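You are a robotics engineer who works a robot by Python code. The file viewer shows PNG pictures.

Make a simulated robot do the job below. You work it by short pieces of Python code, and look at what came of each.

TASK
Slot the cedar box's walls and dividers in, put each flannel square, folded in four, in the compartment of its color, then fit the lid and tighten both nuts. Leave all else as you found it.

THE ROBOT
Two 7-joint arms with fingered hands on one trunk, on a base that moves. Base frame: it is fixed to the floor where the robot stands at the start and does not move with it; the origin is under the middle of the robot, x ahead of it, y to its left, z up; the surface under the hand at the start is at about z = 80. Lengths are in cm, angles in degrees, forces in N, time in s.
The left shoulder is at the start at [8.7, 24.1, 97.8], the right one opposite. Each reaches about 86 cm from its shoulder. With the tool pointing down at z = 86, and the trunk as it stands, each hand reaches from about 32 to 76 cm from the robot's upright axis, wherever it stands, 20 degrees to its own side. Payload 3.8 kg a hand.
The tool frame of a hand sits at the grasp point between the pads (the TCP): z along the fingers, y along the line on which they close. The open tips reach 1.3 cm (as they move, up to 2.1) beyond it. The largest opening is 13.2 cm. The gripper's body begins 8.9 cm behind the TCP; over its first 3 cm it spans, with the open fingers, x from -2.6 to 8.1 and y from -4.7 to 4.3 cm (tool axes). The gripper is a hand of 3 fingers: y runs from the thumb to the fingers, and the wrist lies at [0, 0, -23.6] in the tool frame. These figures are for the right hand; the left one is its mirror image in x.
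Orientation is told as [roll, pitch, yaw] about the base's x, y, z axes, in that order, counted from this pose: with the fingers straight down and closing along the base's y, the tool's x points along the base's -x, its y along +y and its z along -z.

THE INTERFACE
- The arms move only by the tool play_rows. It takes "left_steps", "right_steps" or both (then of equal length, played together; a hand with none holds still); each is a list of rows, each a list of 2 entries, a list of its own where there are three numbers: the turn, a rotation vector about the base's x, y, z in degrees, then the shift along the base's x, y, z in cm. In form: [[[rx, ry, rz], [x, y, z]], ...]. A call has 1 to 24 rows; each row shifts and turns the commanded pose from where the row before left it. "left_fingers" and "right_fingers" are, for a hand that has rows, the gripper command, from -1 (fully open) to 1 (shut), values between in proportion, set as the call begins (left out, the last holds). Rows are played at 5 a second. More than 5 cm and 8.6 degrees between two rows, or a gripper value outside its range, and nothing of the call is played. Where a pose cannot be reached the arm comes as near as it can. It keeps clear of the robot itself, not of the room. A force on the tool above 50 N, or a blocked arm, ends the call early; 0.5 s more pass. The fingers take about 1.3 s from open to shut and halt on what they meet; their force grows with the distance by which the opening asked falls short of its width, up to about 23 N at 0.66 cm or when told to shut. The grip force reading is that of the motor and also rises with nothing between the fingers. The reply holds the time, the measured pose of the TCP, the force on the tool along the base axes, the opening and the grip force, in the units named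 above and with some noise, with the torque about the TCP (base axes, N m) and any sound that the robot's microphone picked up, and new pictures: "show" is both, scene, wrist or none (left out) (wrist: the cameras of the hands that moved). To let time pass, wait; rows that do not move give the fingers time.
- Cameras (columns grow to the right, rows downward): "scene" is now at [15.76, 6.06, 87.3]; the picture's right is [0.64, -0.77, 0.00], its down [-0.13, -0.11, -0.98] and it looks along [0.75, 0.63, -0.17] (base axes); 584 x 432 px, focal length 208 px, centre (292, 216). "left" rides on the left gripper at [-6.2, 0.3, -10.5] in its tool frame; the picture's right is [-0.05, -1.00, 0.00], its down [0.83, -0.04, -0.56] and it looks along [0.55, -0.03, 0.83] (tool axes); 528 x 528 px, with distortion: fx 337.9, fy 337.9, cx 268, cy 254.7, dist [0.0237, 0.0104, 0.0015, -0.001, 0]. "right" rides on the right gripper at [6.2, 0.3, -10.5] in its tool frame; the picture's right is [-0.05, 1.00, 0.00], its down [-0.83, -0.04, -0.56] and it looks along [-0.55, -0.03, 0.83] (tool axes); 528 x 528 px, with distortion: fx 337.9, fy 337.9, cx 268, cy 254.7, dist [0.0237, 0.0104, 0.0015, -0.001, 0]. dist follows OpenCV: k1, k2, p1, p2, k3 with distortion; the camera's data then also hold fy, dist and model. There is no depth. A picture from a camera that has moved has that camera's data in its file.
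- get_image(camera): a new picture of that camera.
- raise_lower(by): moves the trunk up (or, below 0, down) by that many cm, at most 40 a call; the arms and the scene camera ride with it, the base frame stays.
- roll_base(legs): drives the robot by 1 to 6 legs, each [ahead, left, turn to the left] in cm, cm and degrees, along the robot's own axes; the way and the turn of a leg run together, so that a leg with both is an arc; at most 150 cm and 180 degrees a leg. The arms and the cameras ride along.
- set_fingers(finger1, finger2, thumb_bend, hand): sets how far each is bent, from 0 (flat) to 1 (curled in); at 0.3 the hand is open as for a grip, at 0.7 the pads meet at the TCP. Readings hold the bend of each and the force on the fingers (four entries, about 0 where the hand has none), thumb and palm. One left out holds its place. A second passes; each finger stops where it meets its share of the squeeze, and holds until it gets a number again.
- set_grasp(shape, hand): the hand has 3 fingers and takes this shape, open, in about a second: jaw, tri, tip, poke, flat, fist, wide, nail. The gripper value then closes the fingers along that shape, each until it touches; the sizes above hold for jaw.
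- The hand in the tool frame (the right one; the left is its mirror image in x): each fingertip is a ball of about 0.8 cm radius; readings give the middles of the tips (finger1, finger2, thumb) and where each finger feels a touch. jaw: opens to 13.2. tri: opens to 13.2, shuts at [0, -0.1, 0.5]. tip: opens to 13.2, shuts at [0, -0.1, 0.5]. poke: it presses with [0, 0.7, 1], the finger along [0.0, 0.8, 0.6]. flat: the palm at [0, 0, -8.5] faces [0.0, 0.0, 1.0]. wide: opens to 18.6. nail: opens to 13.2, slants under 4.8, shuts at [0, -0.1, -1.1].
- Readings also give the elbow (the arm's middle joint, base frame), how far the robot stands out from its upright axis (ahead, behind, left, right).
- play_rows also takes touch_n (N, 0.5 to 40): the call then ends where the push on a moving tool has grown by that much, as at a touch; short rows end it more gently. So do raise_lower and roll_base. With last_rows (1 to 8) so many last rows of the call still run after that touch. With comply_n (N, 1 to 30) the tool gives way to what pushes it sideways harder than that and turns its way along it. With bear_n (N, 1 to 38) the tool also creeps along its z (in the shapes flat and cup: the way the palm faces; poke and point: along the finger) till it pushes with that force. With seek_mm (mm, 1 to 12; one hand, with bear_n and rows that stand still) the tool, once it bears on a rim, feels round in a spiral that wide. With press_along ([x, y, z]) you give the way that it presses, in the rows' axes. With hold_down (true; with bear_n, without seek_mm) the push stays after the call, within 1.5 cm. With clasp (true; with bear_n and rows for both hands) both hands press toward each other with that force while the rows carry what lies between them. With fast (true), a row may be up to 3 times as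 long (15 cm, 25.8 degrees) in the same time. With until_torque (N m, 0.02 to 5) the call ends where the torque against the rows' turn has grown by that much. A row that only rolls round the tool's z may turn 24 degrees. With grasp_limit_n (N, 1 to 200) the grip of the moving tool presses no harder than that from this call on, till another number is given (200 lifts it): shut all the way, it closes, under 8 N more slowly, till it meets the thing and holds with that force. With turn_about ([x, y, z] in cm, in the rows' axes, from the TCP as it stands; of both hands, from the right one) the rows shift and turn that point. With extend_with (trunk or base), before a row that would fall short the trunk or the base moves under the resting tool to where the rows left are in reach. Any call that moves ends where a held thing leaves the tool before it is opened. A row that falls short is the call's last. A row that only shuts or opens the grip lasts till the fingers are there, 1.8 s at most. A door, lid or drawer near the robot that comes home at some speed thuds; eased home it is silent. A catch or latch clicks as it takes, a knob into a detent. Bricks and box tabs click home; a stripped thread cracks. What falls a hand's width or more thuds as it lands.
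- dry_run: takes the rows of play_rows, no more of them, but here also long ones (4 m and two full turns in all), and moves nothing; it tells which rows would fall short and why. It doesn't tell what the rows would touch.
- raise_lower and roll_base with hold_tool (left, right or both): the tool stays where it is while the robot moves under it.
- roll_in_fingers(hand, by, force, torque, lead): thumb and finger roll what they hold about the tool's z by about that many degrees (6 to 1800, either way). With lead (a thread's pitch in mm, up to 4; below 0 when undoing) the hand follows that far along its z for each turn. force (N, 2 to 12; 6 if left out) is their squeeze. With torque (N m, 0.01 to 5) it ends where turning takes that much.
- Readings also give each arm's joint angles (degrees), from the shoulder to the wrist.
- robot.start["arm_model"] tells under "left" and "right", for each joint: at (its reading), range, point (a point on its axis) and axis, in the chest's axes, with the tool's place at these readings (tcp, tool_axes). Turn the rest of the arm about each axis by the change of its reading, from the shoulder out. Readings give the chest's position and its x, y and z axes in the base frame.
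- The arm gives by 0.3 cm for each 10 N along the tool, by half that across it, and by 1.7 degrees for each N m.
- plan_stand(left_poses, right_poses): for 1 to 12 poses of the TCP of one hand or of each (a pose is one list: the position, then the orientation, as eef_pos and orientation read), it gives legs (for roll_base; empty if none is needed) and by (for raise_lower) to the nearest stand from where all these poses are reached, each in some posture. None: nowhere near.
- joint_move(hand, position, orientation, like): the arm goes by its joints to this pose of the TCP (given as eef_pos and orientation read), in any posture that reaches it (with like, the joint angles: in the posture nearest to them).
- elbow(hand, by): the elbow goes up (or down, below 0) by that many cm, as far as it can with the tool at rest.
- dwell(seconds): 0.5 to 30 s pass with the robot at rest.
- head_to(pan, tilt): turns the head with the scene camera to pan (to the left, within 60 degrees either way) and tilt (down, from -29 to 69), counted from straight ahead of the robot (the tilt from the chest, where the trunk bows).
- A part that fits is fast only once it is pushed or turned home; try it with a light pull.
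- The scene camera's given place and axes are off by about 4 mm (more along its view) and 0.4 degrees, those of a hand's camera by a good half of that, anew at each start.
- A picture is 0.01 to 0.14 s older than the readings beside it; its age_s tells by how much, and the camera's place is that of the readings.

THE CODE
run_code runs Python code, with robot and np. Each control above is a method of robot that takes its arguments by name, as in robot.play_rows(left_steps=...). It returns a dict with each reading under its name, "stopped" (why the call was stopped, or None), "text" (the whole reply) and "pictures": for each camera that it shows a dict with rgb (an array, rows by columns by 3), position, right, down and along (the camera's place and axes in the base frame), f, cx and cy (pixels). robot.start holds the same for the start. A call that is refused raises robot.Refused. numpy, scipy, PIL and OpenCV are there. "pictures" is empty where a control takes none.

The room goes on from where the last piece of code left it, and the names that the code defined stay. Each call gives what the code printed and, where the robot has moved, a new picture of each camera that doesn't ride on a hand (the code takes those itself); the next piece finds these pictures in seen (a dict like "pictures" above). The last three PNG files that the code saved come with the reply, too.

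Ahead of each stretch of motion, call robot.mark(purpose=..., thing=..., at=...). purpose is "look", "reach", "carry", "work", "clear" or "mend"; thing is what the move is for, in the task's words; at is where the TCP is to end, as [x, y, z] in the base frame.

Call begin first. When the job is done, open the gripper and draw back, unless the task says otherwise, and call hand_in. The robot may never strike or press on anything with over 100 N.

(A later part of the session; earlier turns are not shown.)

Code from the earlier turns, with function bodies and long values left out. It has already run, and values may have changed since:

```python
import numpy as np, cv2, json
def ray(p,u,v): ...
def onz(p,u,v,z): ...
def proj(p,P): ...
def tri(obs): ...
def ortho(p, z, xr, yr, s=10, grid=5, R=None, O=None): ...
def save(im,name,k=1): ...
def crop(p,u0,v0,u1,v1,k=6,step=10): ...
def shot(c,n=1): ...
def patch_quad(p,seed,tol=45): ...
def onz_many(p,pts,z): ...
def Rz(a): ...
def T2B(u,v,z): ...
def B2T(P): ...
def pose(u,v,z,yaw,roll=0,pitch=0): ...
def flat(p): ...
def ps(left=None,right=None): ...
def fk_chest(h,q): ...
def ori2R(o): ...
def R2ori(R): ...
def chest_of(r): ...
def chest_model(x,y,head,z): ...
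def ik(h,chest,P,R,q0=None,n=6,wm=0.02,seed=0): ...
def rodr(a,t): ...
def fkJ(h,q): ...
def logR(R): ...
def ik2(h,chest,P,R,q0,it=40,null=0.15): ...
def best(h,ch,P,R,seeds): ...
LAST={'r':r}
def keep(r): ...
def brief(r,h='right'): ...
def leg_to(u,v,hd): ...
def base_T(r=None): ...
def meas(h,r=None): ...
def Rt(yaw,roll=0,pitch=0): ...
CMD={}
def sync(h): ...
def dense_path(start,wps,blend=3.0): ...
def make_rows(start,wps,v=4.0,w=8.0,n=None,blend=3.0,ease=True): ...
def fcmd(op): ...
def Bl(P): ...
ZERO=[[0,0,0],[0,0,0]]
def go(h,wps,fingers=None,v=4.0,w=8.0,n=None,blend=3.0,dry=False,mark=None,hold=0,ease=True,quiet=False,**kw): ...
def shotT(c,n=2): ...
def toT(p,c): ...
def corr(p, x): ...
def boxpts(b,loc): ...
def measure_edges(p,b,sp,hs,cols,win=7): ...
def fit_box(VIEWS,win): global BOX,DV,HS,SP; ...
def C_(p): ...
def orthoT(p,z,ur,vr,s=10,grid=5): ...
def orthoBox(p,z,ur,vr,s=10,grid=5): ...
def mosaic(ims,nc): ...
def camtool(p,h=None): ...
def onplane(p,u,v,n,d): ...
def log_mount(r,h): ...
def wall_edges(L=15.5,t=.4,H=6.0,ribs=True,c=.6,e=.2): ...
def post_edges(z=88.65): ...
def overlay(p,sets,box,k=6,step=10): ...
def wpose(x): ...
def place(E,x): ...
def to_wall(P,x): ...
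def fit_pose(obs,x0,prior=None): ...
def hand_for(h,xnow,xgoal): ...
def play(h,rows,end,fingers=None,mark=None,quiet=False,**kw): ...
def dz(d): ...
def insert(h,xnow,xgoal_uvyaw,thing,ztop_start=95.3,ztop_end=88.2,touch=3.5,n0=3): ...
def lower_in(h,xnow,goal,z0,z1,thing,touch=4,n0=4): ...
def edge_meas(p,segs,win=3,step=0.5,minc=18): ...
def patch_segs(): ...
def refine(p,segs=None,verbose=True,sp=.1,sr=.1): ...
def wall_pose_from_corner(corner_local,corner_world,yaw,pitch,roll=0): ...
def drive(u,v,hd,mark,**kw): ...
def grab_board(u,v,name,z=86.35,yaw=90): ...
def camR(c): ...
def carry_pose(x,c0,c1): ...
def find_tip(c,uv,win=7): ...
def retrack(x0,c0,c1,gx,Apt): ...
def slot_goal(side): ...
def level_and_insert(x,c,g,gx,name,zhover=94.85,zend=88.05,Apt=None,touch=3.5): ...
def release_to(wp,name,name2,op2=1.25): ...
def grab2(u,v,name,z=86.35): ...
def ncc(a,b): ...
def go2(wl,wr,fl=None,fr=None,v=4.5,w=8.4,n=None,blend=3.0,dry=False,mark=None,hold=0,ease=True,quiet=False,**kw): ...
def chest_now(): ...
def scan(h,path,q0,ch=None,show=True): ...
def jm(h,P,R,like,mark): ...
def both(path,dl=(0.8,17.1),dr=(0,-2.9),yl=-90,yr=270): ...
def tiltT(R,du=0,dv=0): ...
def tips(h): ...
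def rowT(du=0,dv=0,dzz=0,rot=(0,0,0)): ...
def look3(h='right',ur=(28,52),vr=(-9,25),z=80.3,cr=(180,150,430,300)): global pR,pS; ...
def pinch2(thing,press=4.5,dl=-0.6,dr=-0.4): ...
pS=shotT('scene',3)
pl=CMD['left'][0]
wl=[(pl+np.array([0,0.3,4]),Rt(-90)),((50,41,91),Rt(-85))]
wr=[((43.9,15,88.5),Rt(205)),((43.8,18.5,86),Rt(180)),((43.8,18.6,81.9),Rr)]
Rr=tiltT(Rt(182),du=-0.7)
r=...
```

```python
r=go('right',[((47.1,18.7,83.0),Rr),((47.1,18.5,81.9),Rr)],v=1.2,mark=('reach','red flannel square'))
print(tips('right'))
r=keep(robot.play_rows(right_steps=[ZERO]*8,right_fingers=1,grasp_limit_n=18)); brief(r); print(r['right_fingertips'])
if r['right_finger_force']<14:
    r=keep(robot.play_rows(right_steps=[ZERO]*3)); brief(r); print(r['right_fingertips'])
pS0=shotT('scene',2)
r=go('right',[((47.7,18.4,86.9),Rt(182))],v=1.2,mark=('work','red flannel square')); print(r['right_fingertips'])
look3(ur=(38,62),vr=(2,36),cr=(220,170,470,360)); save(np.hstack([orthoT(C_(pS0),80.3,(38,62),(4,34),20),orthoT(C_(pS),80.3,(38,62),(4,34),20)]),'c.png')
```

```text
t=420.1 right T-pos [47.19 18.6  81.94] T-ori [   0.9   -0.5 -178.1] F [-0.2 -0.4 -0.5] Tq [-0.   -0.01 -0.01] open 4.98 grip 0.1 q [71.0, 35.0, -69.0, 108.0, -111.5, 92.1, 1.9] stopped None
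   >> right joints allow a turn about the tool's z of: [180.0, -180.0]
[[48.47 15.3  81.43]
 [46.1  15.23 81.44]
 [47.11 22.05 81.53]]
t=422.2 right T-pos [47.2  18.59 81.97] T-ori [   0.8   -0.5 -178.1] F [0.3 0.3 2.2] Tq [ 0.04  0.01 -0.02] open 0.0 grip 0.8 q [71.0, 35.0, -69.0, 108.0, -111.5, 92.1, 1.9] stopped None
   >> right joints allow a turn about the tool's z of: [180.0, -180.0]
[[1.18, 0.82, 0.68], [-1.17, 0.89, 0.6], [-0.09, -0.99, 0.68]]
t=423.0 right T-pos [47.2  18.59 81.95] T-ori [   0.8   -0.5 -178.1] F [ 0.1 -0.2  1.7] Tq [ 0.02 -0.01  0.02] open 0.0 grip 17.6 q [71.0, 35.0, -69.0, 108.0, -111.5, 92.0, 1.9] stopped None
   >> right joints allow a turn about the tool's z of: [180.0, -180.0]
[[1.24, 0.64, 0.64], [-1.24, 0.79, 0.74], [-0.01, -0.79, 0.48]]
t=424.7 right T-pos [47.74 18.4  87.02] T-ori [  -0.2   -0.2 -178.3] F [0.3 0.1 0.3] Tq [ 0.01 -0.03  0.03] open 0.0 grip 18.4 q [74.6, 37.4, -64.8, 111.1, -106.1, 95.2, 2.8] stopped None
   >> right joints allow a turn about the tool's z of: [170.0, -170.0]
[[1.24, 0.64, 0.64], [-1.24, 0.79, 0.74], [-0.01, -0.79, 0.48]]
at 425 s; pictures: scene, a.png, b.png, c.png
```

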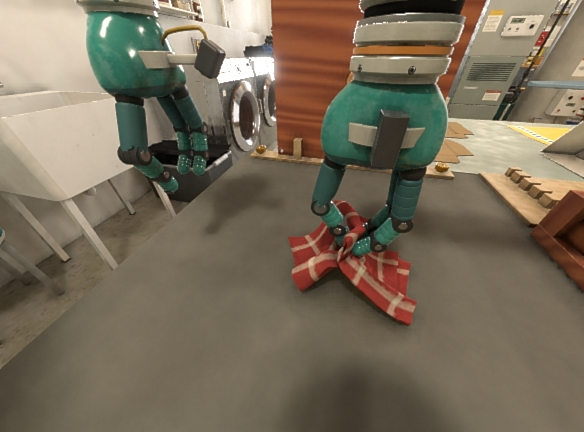

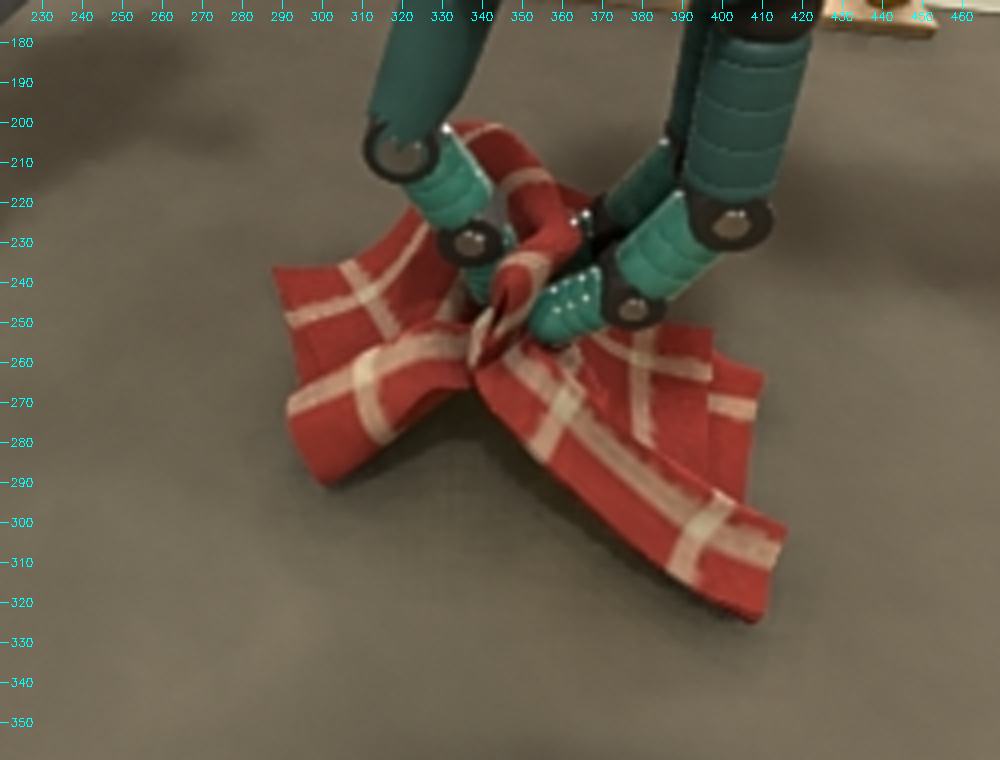

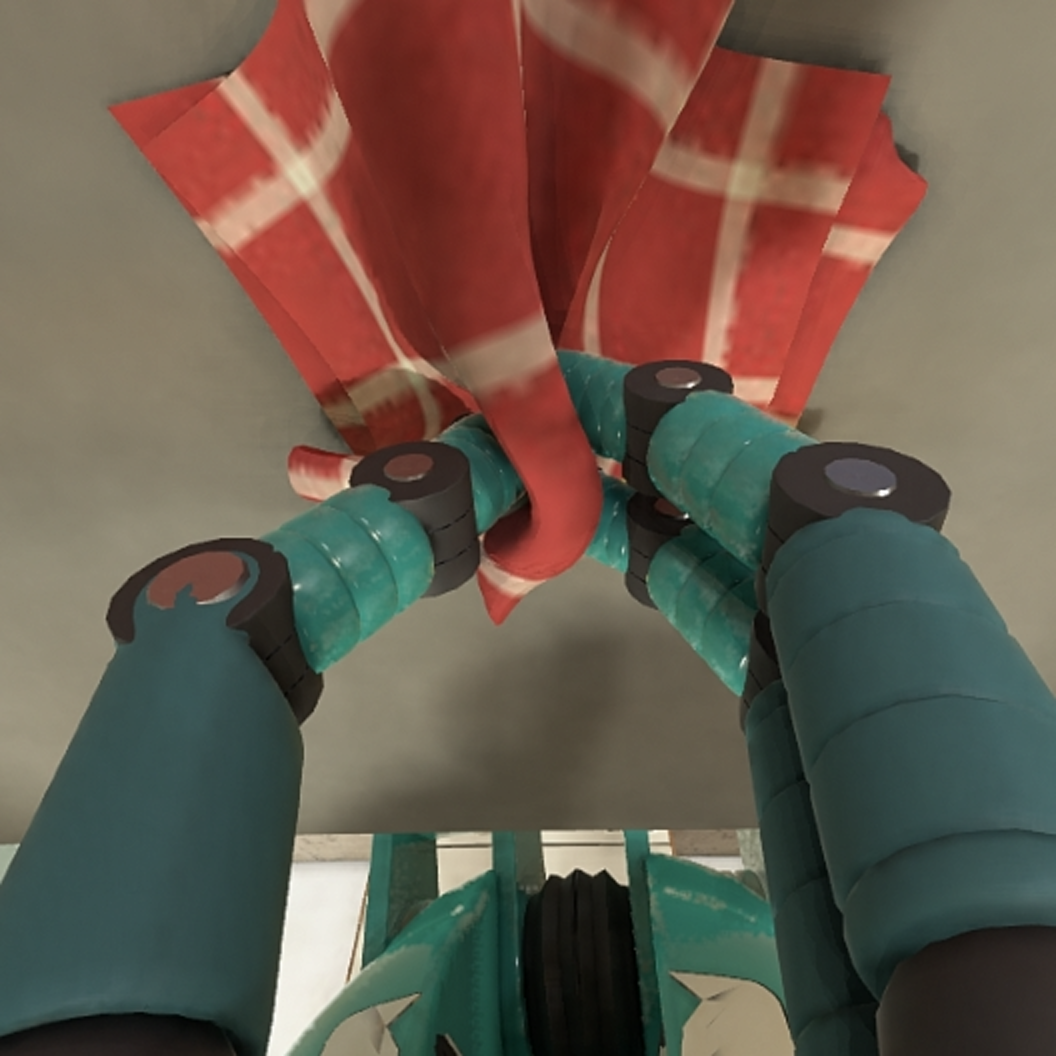

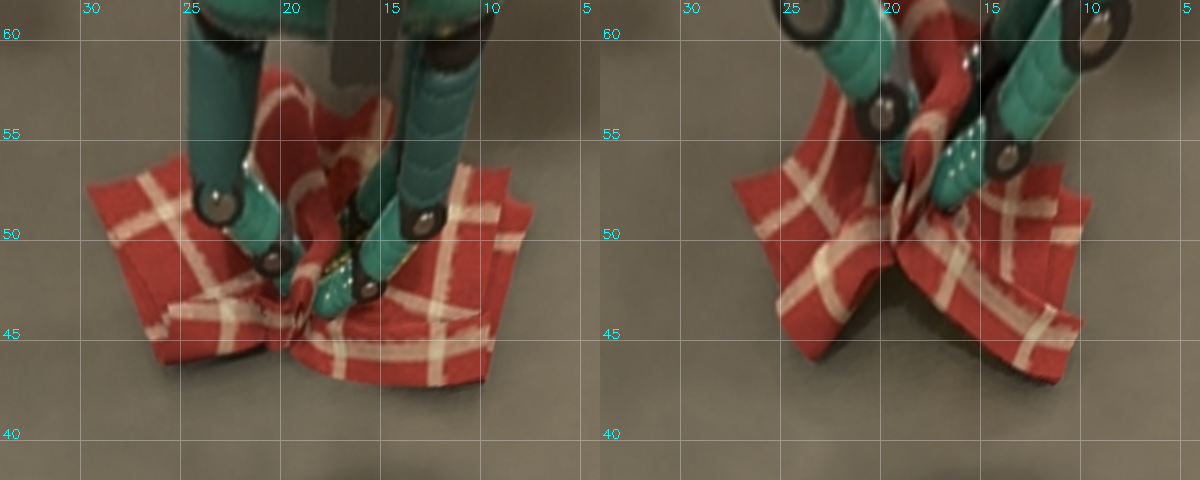

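```python
w0=[((48.2,18,92),Rt(180)),((48,13,99),Rt(150))]
w1=[((45,3,100),Rt(80)),((41.5,-5,99),Rt(25))]
w2=[((40.3,-8,97.3),Rt(12)),((39.6,-12,94.9),Rt(10)),((39.6,-17,91.2),Rt(10)),((39.6,-22.6,88.3),Rt(15)),((39.6,-22.8,86),Rt(15))]
q0=LAST['r']['right_joint angles']
path=[(np.array(p,float),R) for p,R in w0+w1+w2]
_=scan('right',path,q0)
rows=make_rows(CMD['right'],w0+w1+w2,v=9,w=18,blend=2.5)
d=robot.dry_run(right_steps=rows[:24]); print(len(rows),d['text'])
```

```text
right [48.2 18.  92. ] err 0.0 margin 26 [ 88.  43. -72. 113. -94.  89.   7.] elbow [ 49. -12. 117.]
   right [48. 13. 99.] err 0.0 margin 24 [ 97.  56. -73. 120. -82.  87.  34.] elbow [ 47. -17. 124.]
   right [ 45.   3. 100.] err 0.0 margin 10 [ 98.  77. -75. 134. -78.  83.  97.] elbow [ 41. -26. 126.]
   right [41.5 -5.  99. ] err 0.0 margin 0 [ 73.  94. -53. 144. -78.  86. 143.] elbow [ 33. -34. 124.]
   right [40.3 -8.  97.3] err 0.11 margin 0 [ 30.  70.  -2. 144. -86. 115. 155.] elbow [ 31. -33. 108.]
   right [ 39.6 -12.   94.9] err 0.0 margin 1 [  6.  93.   6. 143. -86.  89. 145.] elbow [ 24. -38. 119.]
   right [ 39.6 -17.   91.2] err 0.0 margin 6 [-23.  93.  23. 138. -93.  81. 133.] elbow [ 20. -39. 120.]
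   right [ 39.6 -22.6  88.3] err 0.0 margin 12 [-31.  84.  28. 132. -98.  82. 115.] elbow [ 15. -39. 117.]
   right [ 39.6 -22.8  86. ] err 0.0 margin 13 [ -31.   86.   22.  131. -101.   77.  115.] elbow [ 16. -39. 117.]
14 every row is in reach
right fingertips at the last pose, as now bent (base frame): [[44.2, -4.8, 85.5], [45.9, -3.1, 85.4], [46.0, -5.1, 85.6]]
at 425 s; pictures: scene
```

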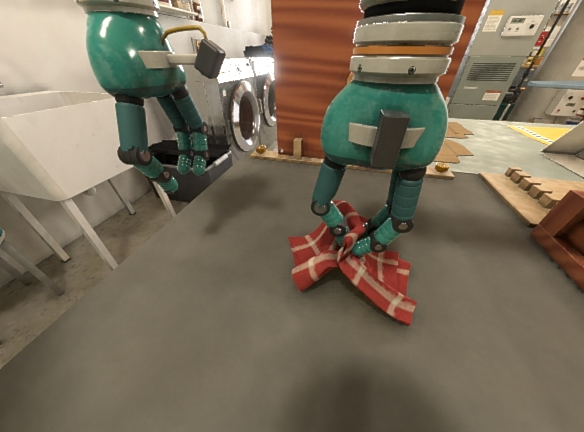

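```python
r=go('right',[((48.2,18.2,92),Rt(182)),((50,13,99.5),Rt(160))],v=1.9,mark=('carry','red flannel square'))
r=drive(4.7,15.8,8,('carry','red flannel square'))
print(CMD['right'][0],R2ori(CMD['right'][1]))
r=keep(robot.head_to(pan=-30,tilt=32))
pS=shotT('scene',3); pR=shotT('right',2)
x,y=[int(k) for k in np.ravel(proj(C_(pS),CMD['right'][0]+np.array([0,0,-4.])))[:2]]
save(crop(pS,x-80,max(0,y-80),x+80,y+90,5),'a.png'); save(pR['rgb'],'b.png',1.5)
```

```text
t=427.0 right T-pos [49.81 12.97 99.54] T-ori [  0.   -0.3 159.8] F [-0.2 -0.5 -0.5] Tq [ 0.01 -0.02  0.  ] open 0.0 grip 17.8 q [87.4, 51.9, -59.2, 115.4, -86.4, 98.8, 21.4] stopped None
   >> right joints allow a turn about the tool's z of: [150.0, -190.0]
leg [-5.09, -0.14, -1.1] -> (array([ 4.52, 15.91]), 8.1, 117.41) None
[45.08872354 11.28517213 99.5       ] [  0.   -0.3 158.6]
at 430 s; pictures: scene, a.png, b.png
```

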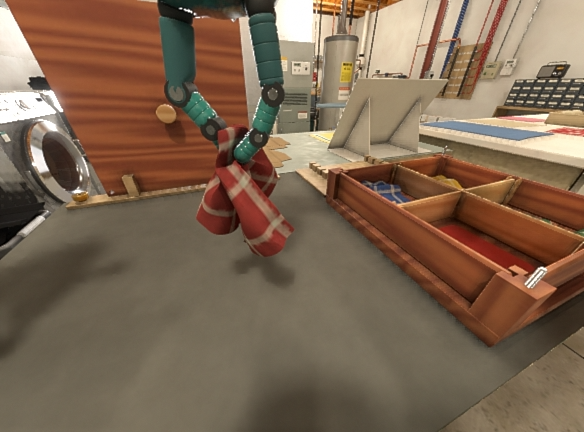

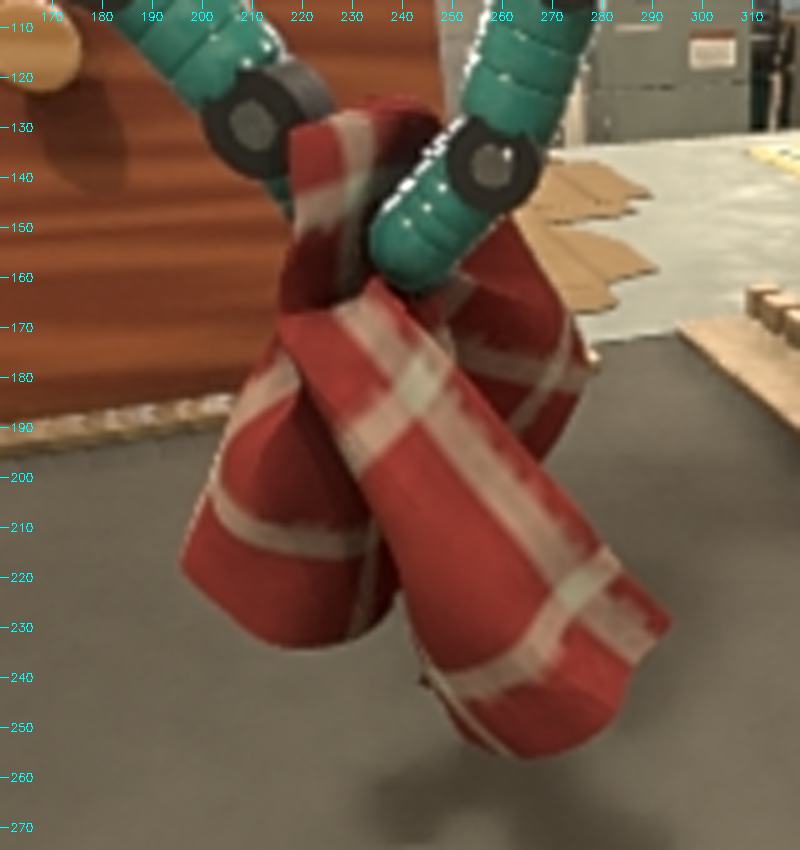

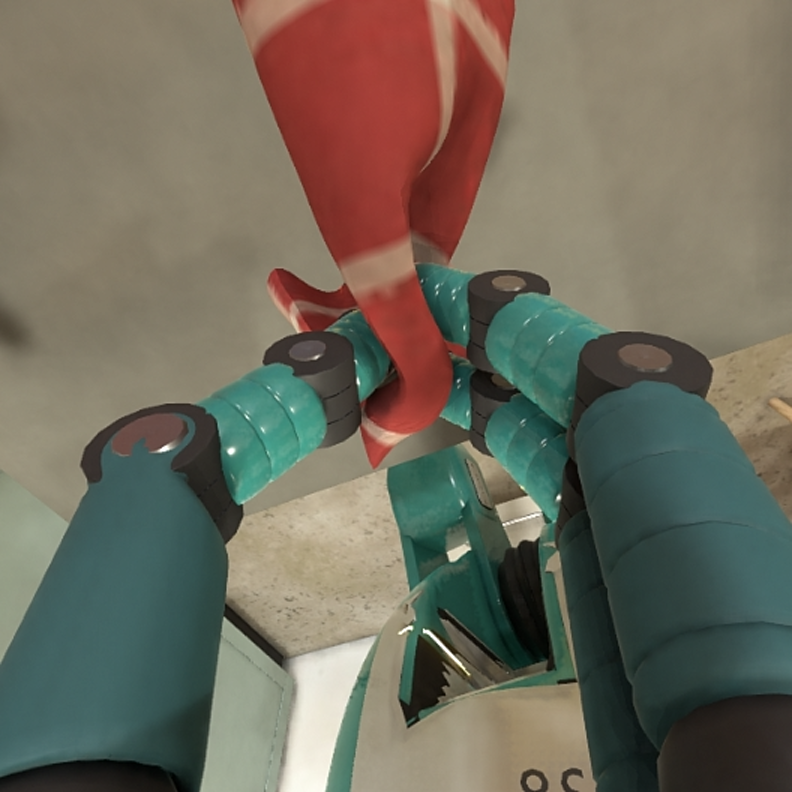

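```python
w1=[((43,3,98),Rt(85)),((39.8,-5,94.5),Rt(12))]
w2=[((39.6,-9,92.6),Rt(8)),((39.6,-13,91.4),Rt(8)),((39.6,-17,91.0),Rt(8))]
d=go('right',w1+w2,v=3.0,blend=2.5,dry=True)
if 'every row is in reach' in d['text']:
    r=go('right',w1,v=3.0,blend=4,mark=('carry','red flannel square'))
    pS0=shotT('scene',2)
    if not r['stopped']:
        r=go('right',w2,v=1.5,blend=2.5,mark=('carry','red flannel square'))
    pS=shotT('scene',3); pR=shotT('right',2)
    save(pR['rgb'],'b.png',2)
    x,y=[int(k) for k in np.ravel(proj(C_(pS),np.array([38,-14,90.])))[:2]]
    save(crop(pS,x-80,y-55,min(584,x+80),y+55,6),'c.png')
    x,y=[int(k) for k in np.ravel(proj(C_(pS0),np.array([39,-5,89.])))[:2]]
    save(crop(pS0,x-80,max(0,y-70),x+80,y+80,5),'a.png')
```

```text
24 rows
every row is in reach
right fingertips at the last pose, as now bent (base frame): [[41.6, 0.5, 90.5], [43.5, 2.0, 90.4], [43.3, 0.0, 90.6]]
t=434.4 right T-pos [39.46 -5.1  94.52] T-ori [ 0.3  0.  12.3] F [-0.  -0.5 -0.8] Tq [-0.   -0.01  0.03] open 0.0 grip 18.2 q [69.6, 85.2, -56.9, 137.4, -87.9, 85.1, 155.0] stopped None
   >> right joints allow a turn about the tool's z of: [10.0, -320.0]
t=437.1 right T-pos [ 39.34 -17.    91.09] T-ori [0.4 0.  8.1] F [0.  0.3 0.2] Tq [0.01 0.02 0.01] open 0.0 grip 18.4 q [54.8, 106.7, -59.4, 133.6, -87.9, 67.3, 134.3] stopped None
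   >> right joints allow a turn about the tool's z of: [30.0, -300.0]
at 437 s; pictures: scene, b.png, c.png, a.png
```

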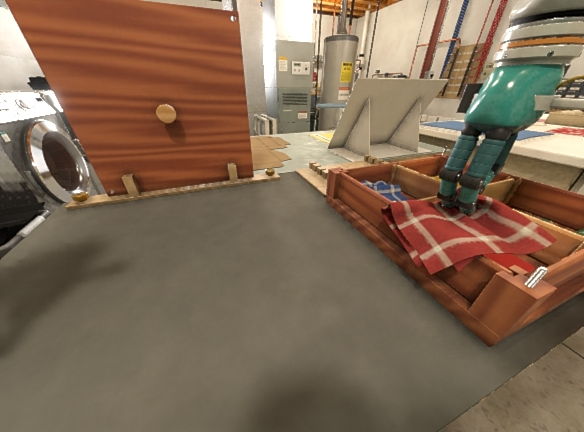

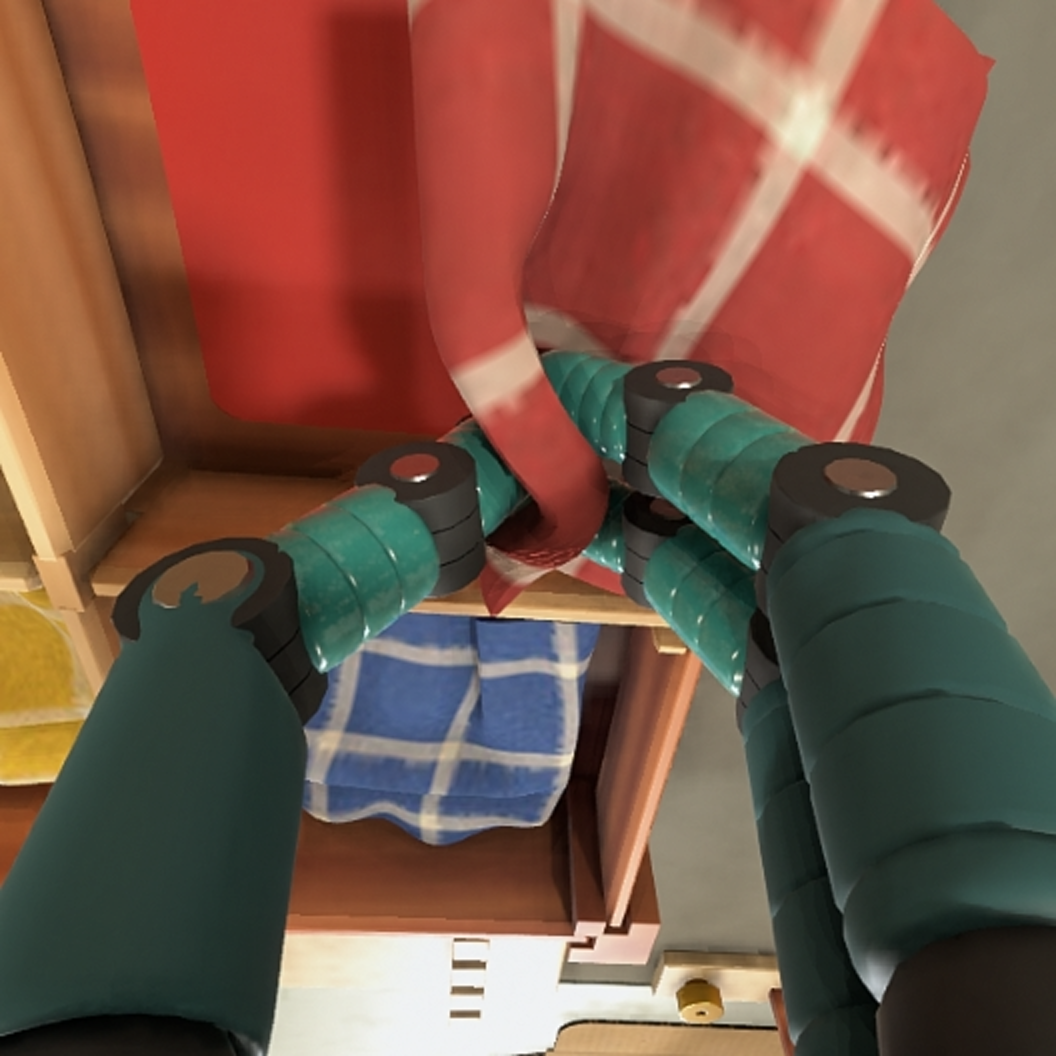

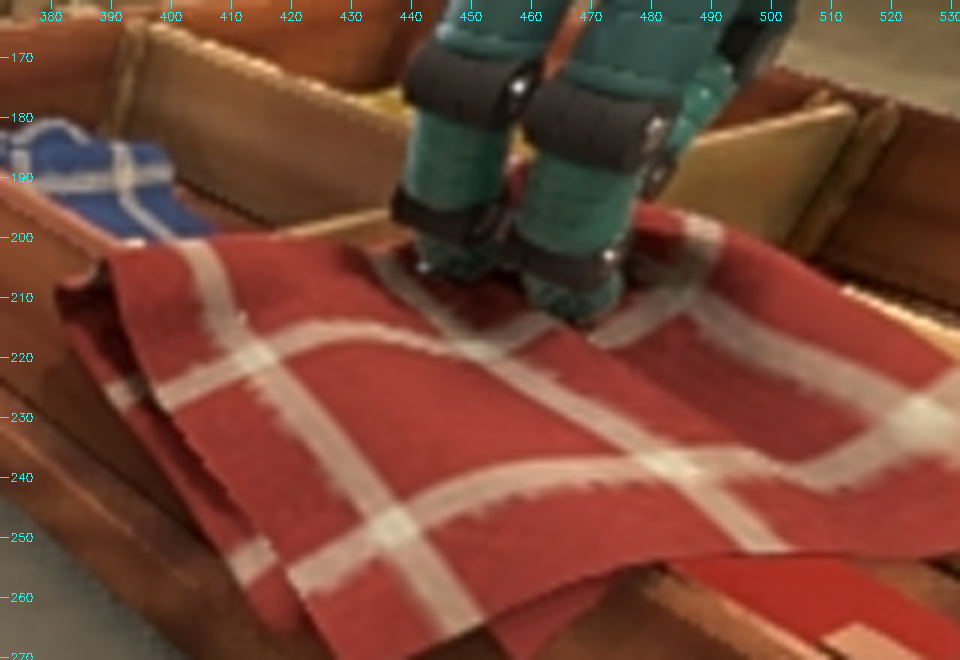

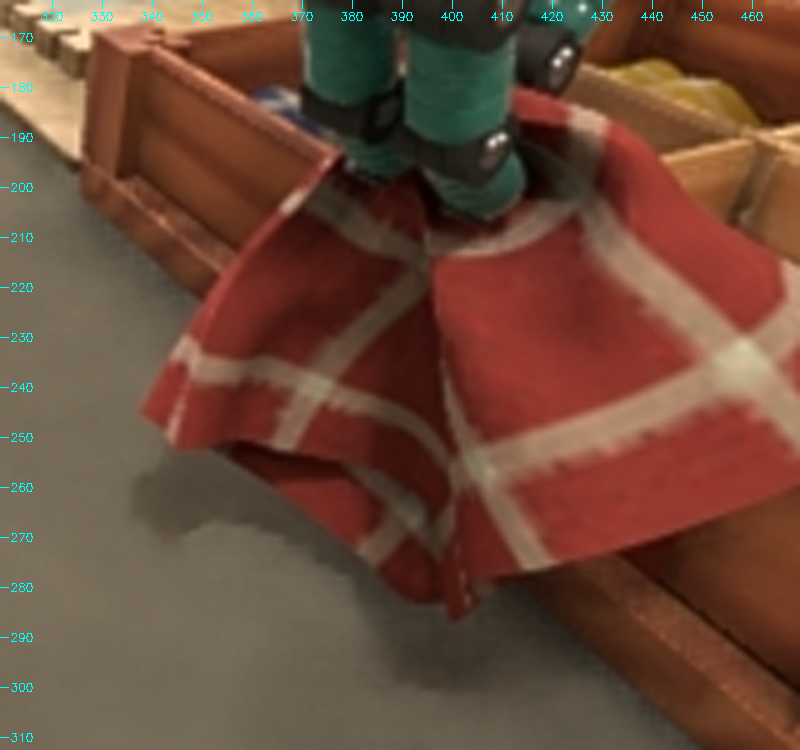

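```python
NR2=pR
c=C_(pR); cs=C_(pS)
save(crop(pS,370,180,584,300,5),'c.png')
for nm,a,b in [('x1',(803,122),(483,238)),('x2',(480,380),(490,200))]:
    P,e=tri([(c,a[0]/2,a[1]/2),(cs,*b)]); print(nm,np.round(P,1),e)
for px in [(995,62),(968,160),(880,420),(495,615),(412,20)]:
    print(px,np.round(onz(c,px[0]/2,px[1]/2,87),1),np.round(onz(c,px[0]/2,px[1]/2,89.5),1))
for px in [(430,272),(389,204),(381,210),(415,265),(555,238),(462,271)]:
    print(px,np.round(onz(cs,*px,86.5),1),np.round(onz(cs,*px,88),1),np.round(onz(cs,*px,89.5),1))
```

```text
x1 [ 33.9 -13.3  89.7] [array([-0. ,  0.1]), array([0., 0.])]
x2 [ 37.1 -17.9  92.3] [array([-1., -7.]), array([-1.5, -1.1])]
(995, 62) [32.9 -9.3 87. ] [ 33.  -10.7  89.5]
(968, 160) [34.4 -9.  87. ] [ 34.2 -10.5  89.5]
(880, 420) [39.8 -8.6 87. ] [ 38.7 -10.1  89.5]
(495, 615) [ 46.6 -17.3  87. ] [ 44.3 -17.3  89.5]
(412, 20) [ 33.1 -19.5  87. ] [ 33.2 -19.1  89.5]
(430, 272) [34.2 -6.9 86.5] [33.3 -5.1 88. ] [32.5 -3.4 89.5]
(389, 204) [ 48.3 -14.3  86.5] [ 46.3 -11.9  88. ] [44.3 -9.5 89.5]
(381, 210) [ 47.2 -11.5  86.5] [45.3 -9.3 88. ] [43.3 -7.2 89.5]
(415, 265) [35.6 -6.2 86.5] [34.6 -4.5 88. ] [33.7 -2.8 89.5]
(555, 238) [ 32.3 -28.6  86.5] [ 31.6 -25.   88. ] [ 31.  -21.4  89.5]
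(462, 271) [ 32.9 -10.4  86.5] [32.2 -8.4 88. ] [31.5 -6.3 89.5]
at 437 s; pictures: c.png
```

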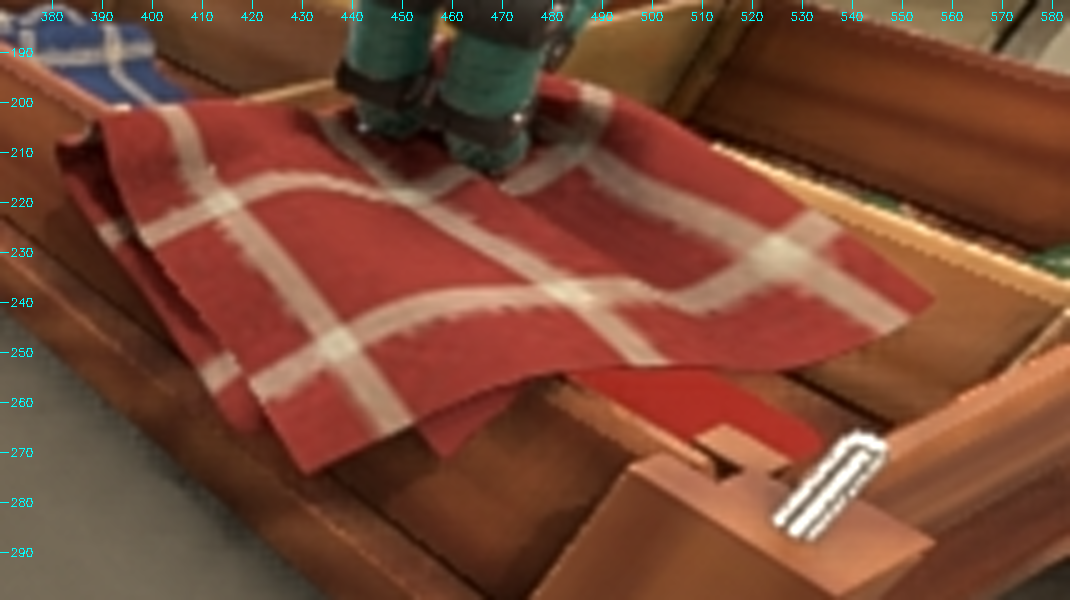

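```python
r=go('right',[((39.4,-20.0,90.2),Rt(19)),((39.3,-22.5,88.4),Rt(24)),((39.2,-22.9,86.6),Rt(24))],v=1.2,w=5,blend=1.5,mark=('carry','red flannel square'),touch_n=4,hold=1)
pS=shotT('scene',3); pR=shotT('right',2)
save(pR['rgb'],'b.png',2); save(crop(pS,390,170,584,300,5),'c.png'); save(orthoT(C_(pR),83.3,(27,48),(-30,-9),30),'a.png')
```

```text
t=440.7 right T-pos [ 38.97 -22.96  86.59] T-ori [ 0.2 -0.1 24. ] F [ 0.6  0.1 -1. ] Tq [-0.01 -0.   -0.01] open 0.0 grip 17.8 q [47.1, 110.2, -65.0, 127.6, -90.6, 56.2, 108.2] stopped None
   >> right joints allow a turn about the tool's z of: [60.0, -280.0]
at 441 s; pictures: scene, b.png, c.png, a.png
```

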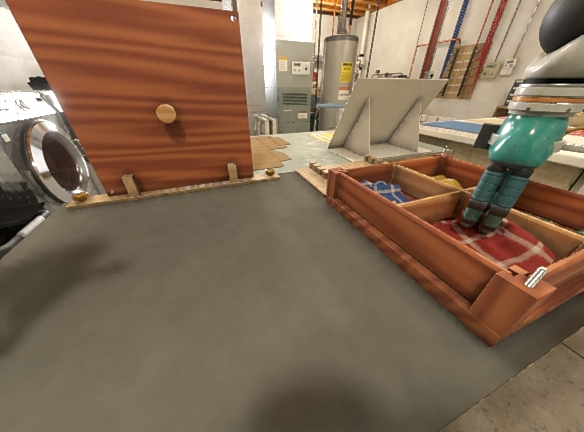

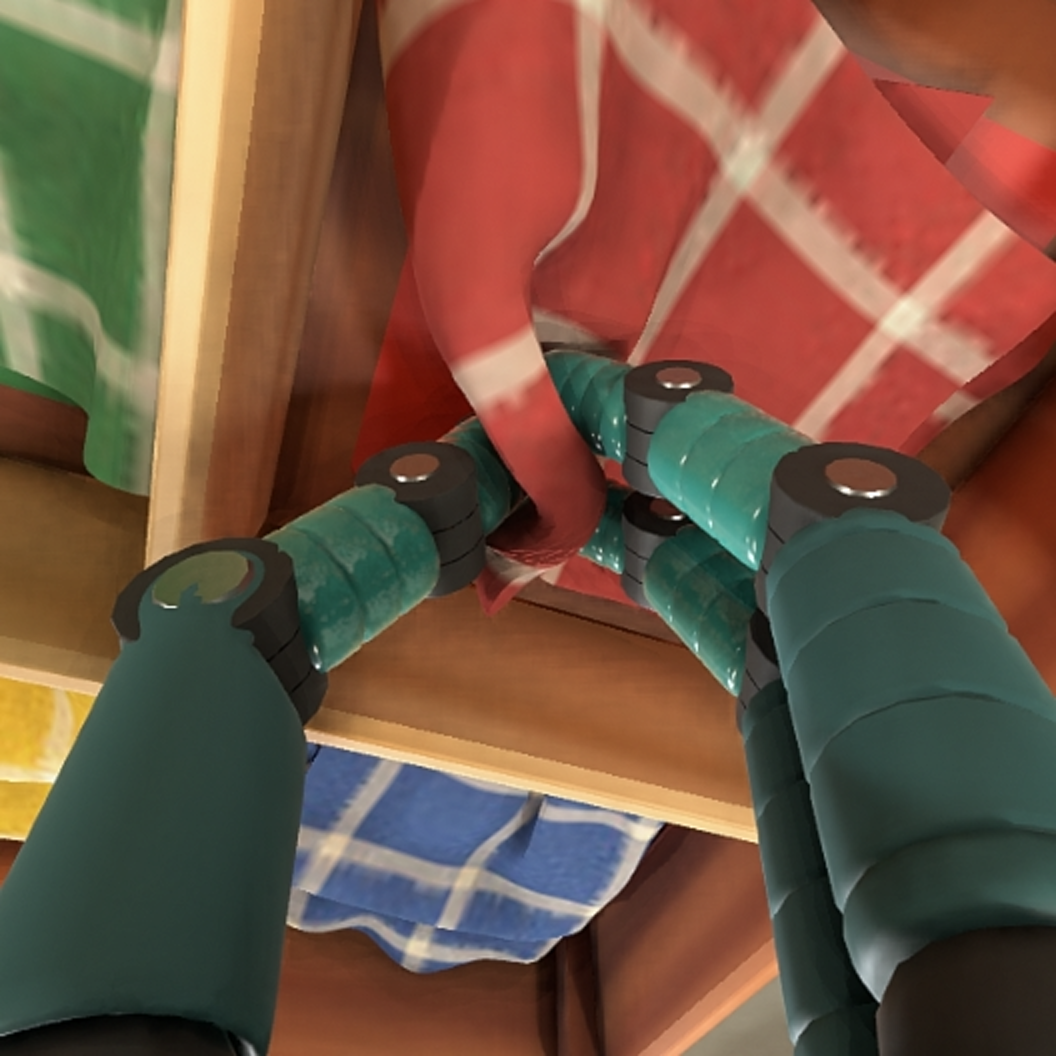

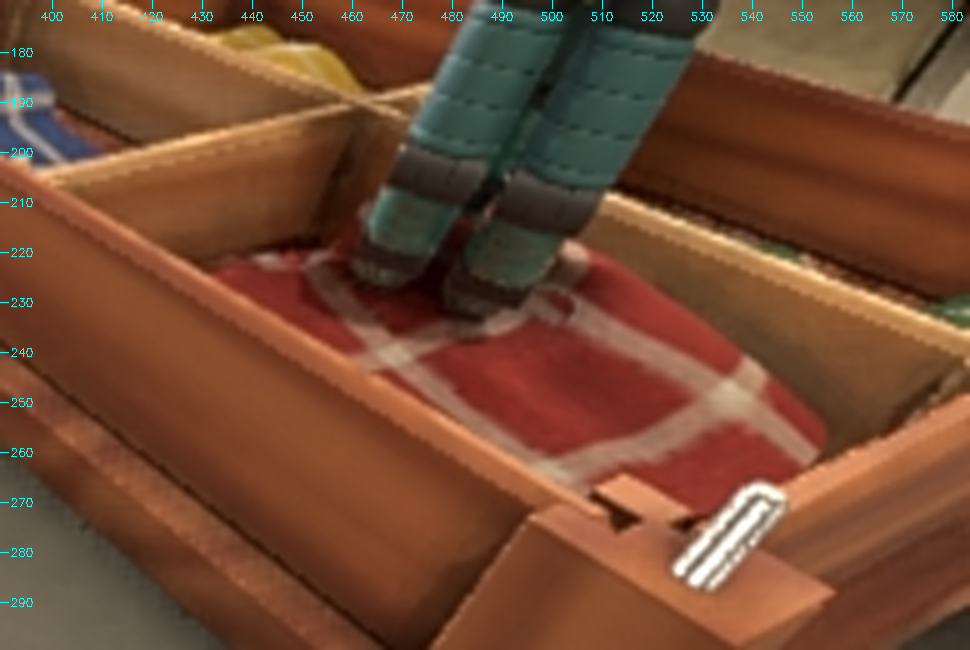

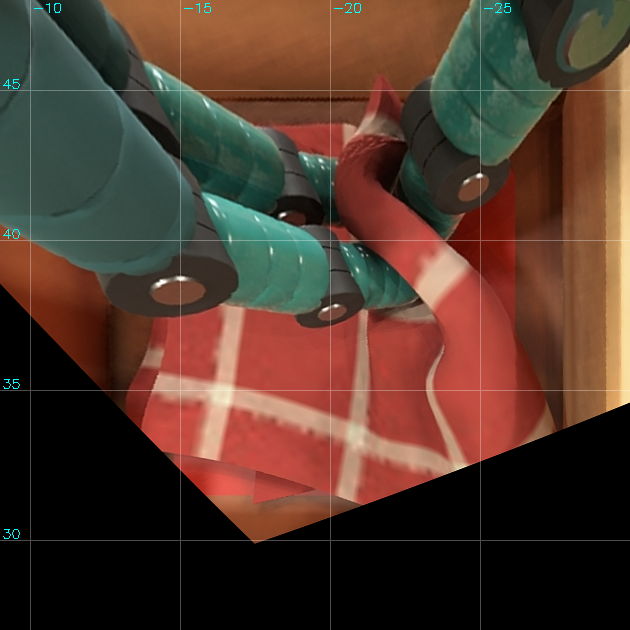

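```python
r=LAST['r']
print(r['text'][:2500])
print(CMD['right'][0], meas('right'))
```

```text
time: 440.7
left_eef_pos: [25.24, 54.6, 90.89]
left_orientation: [0.0, -0.2, -62.1]
left_force: [0.1, 0.0, 0.7]
left_torque: [0.02, 0.02, 0.0]
left_opening: 3.02
left_finger_force: 0.0
left_shape: jaw
left_bend: [0.61, 0.61, 0.61]
left_finger forces: [0.1, 0.1, 0.0, 0.0, 0.0, 0.1]
left_fingertips: [[-1.15, 2.33, 0.58], [1.16, 2.43, 0.51], [0.0, -2.48, 0.37]]
left_joint angles: [98.8, 61.9, -92.8, 109.6, -85.2, 71.1, -117.7]
left_elbow: [0.14, 68.22, 124.08]
right_eef_pos: [44.97, -4.89, 86.59]
right_orientation: [0.2, -0.1, 48.3]
right_force: [0.5, 0.3, -1.0]
right_torque: [-0.01, -0.01, -0.01]
right_opening: 0.0
right_finger_force: 17.8
right_shape: jaw
right_bend: [0.7, 0.7, 0.7]
right_finger forces: [0.0, 0.0, 0.1, 0.1, 0.1, 0.0]
right_fingertips: [[1.24, 0.64, 0.64], [-1.21, 0.75, 0.59], [-0.08, -0.71, 0.47]]
right_joint angles: [47.1, 110.2, -65.0, 127.6, -90.6, 56.2, 108.2]
right_elbow: [32.22, -26.28, 126.82]
right joints allow a turn about the tool's z of: [60.0, -280.0]
trunk travel left (down, up): [-47.0, 1.2]
robot x, y, heading: [-2.44, 16.35, 32.4]
stands out: [49.9, 28.0, 49.5, 62.4]
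chest position: [-2.82, 16.3, 117.32]
chest axes: [[0.8305, 0.527, -0.1802], [-0.5358, 0.8444, 0.0001], [0.1522, 0.0965, 0.9836]]
head pan, tilt: [-29.9, 32.0]
[ 39.2 -22.9  86.6] (array([ 38.97350014, -22.96256273,  86.59      ]), array([[-0.91354407, -0.40673973,  0.00017465],
       [-0.40673602,  0.91353741,  0.00389875],
       [-0.00174533,  0.00349065, -0.99999238]]))
at 441 s; pictures: none, as the robot has not moved
```

```python
pR=shotT('right',3); pS=shotT('scene',3)
save(pR['rgb'],'a.png',1.6); save(pS['rgb'],'b.png',2)
save(orthoT(C_(pR),83.3,(27,48),(-30,-9),35),'c.png',1)
```

```text
at 441 s; pictures: a.png, b.png, c.png
```

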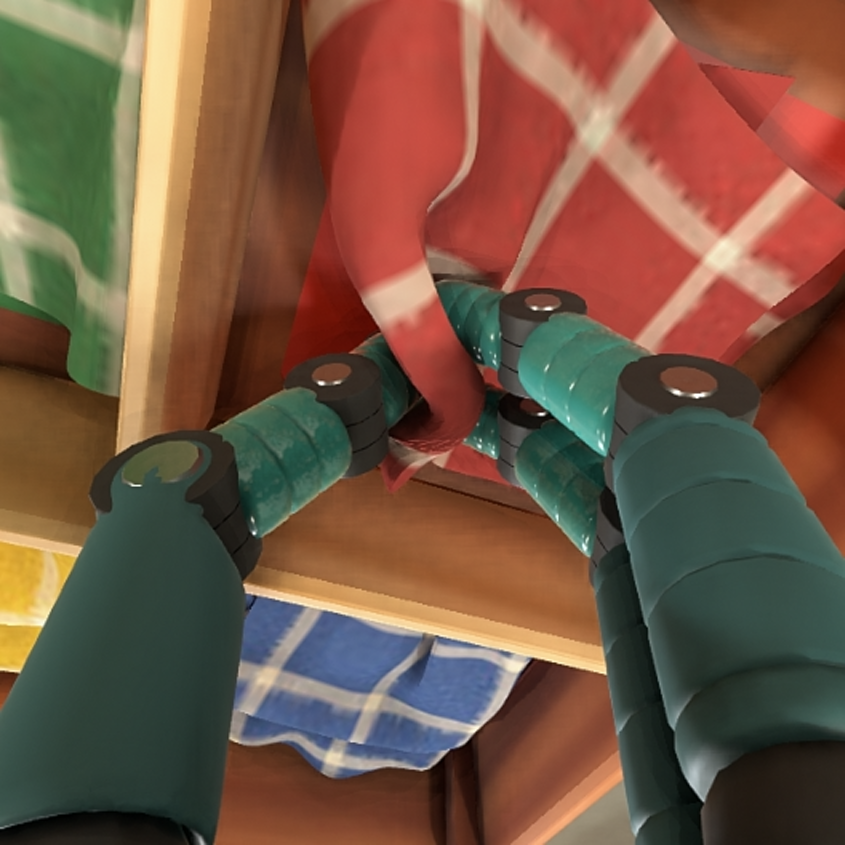

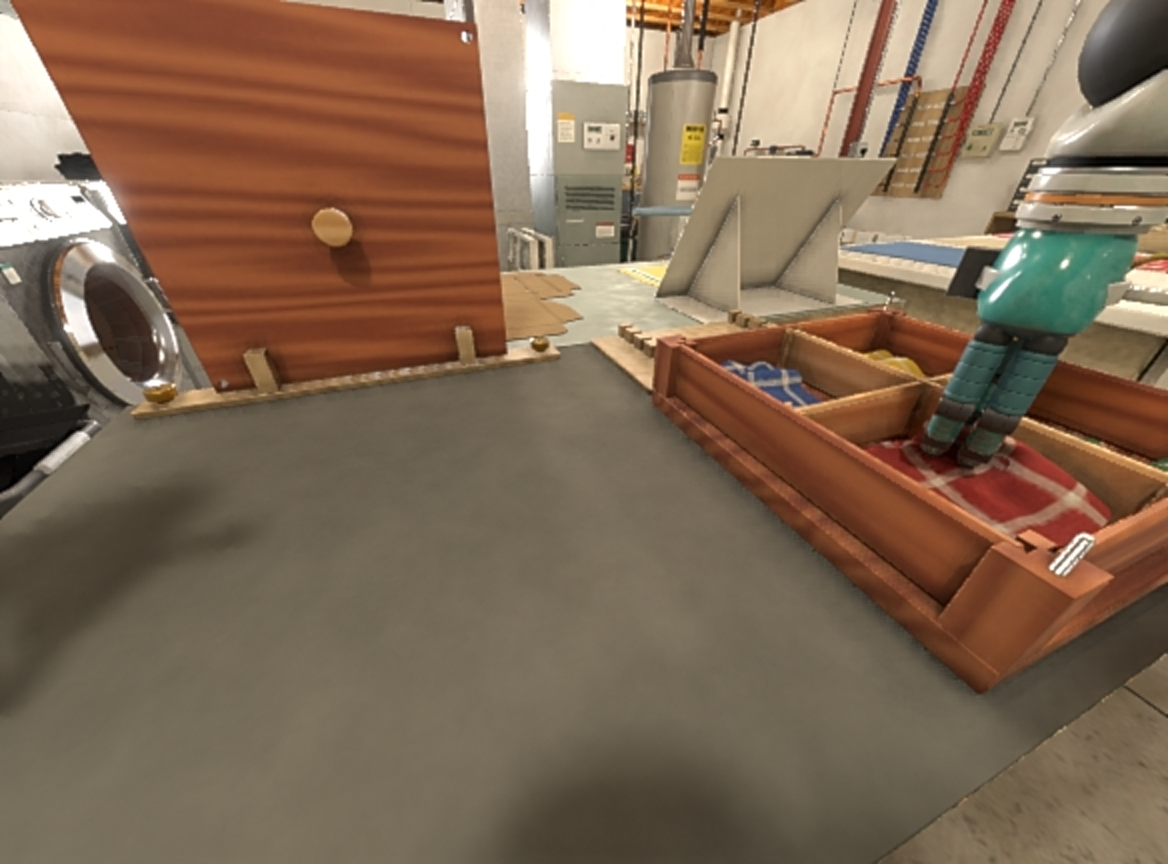

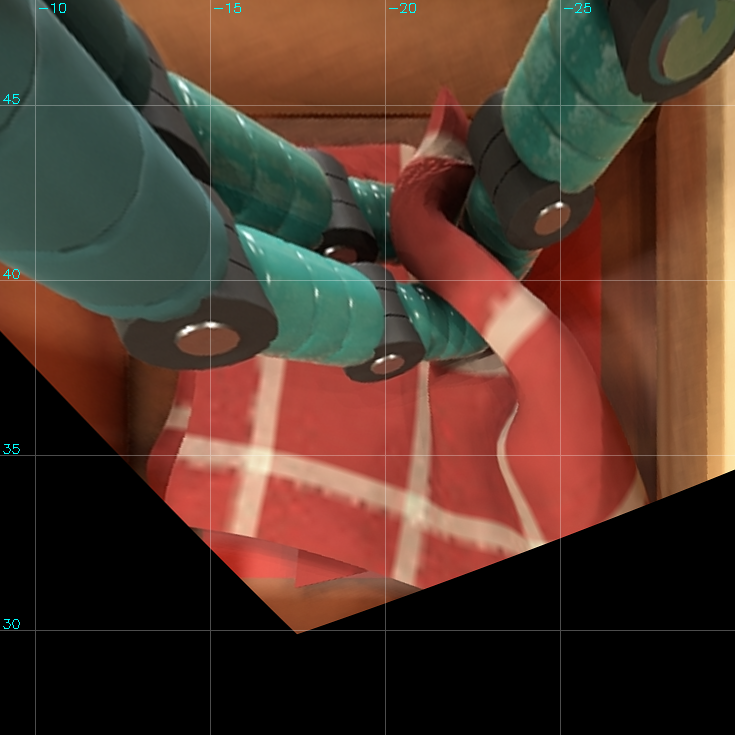

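```python
sync('right')
P0,R0=CMD['right']
r=go('right',[(np.array([39.0,-22.8,85.8]),Rt(22))],v=1.0,mark=('carry','red flannel square'))
robot.mark(purpose='clear',thing='red flannel square',at=Bl([38.8,-22.8,85.8]))
r=keep(robot.play_rows(right_steps=[ZERO]*4,right_fingers=fcmd(2.6),grasp_limit_n=200)); brief(r,'right')
r=go('right',[(np.array([38.8,-23.3,88.0]),Rt(18)),(np.array([38.8,-22.5,94.0]),Rt(10))],v=2.0,mark=('clear','red flannel square'))
pR=shotT('right',3); pS=shotT('scene',3)
save(pR['rgb'],'a.png',1.6); save(crop(pS,400,140,584,300,5),'b.png',1)
save(orthoT(C_(pR),83.3,(27,48),(-30,-9),35),'c.png',1)
```

```text
t=441.4 right T-pos [ 39.03 -22.76  85.81] T-ori [-0.1 -0.1 22.4] F [-0.4 -0.5  0.7] Tq [0.05 0.01 0.01] open 0.0 grip 17.9 q [46.5, 109.1, -65.2, 127.3, -92.0, 55.8, 110.8] stopped None
   >> right joints allow a turn about the tool's z of: [60.0, -280.0]
t=443.0 right T-pos [ 39.   -22.72  85.8 ] T-ori [-0.1 -0.1 22.4] F [ 0.1 -0.  -0.6] Tq [ 0.01 -0.   -0.01] open 2.76 grip 0.0 q [46.5, 109.1, -65.2, 127.4, -92.1, 55.8, 110.9] stopped None
   >> right joints allow a turn about the tool's z of: [60.0, -280.0]
t=444.7 right T-pos [ 38.73 -22.4   94.11] T-ori [ 0.1  0.2 10. ] F [-0.2 -0.5  0.4] Tq [ 0.01  0.02 -0.01] open 2.76 grip 0.0 q [51.8, 118.3, -58.5, 130.2, -78.5, 63.4, 117.4] stopped None
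   >> right joints allow a turn about the tool's z of: [50.0, -290.0]
at 445 s; pictures: scene, a.png, b.png, c.png
```

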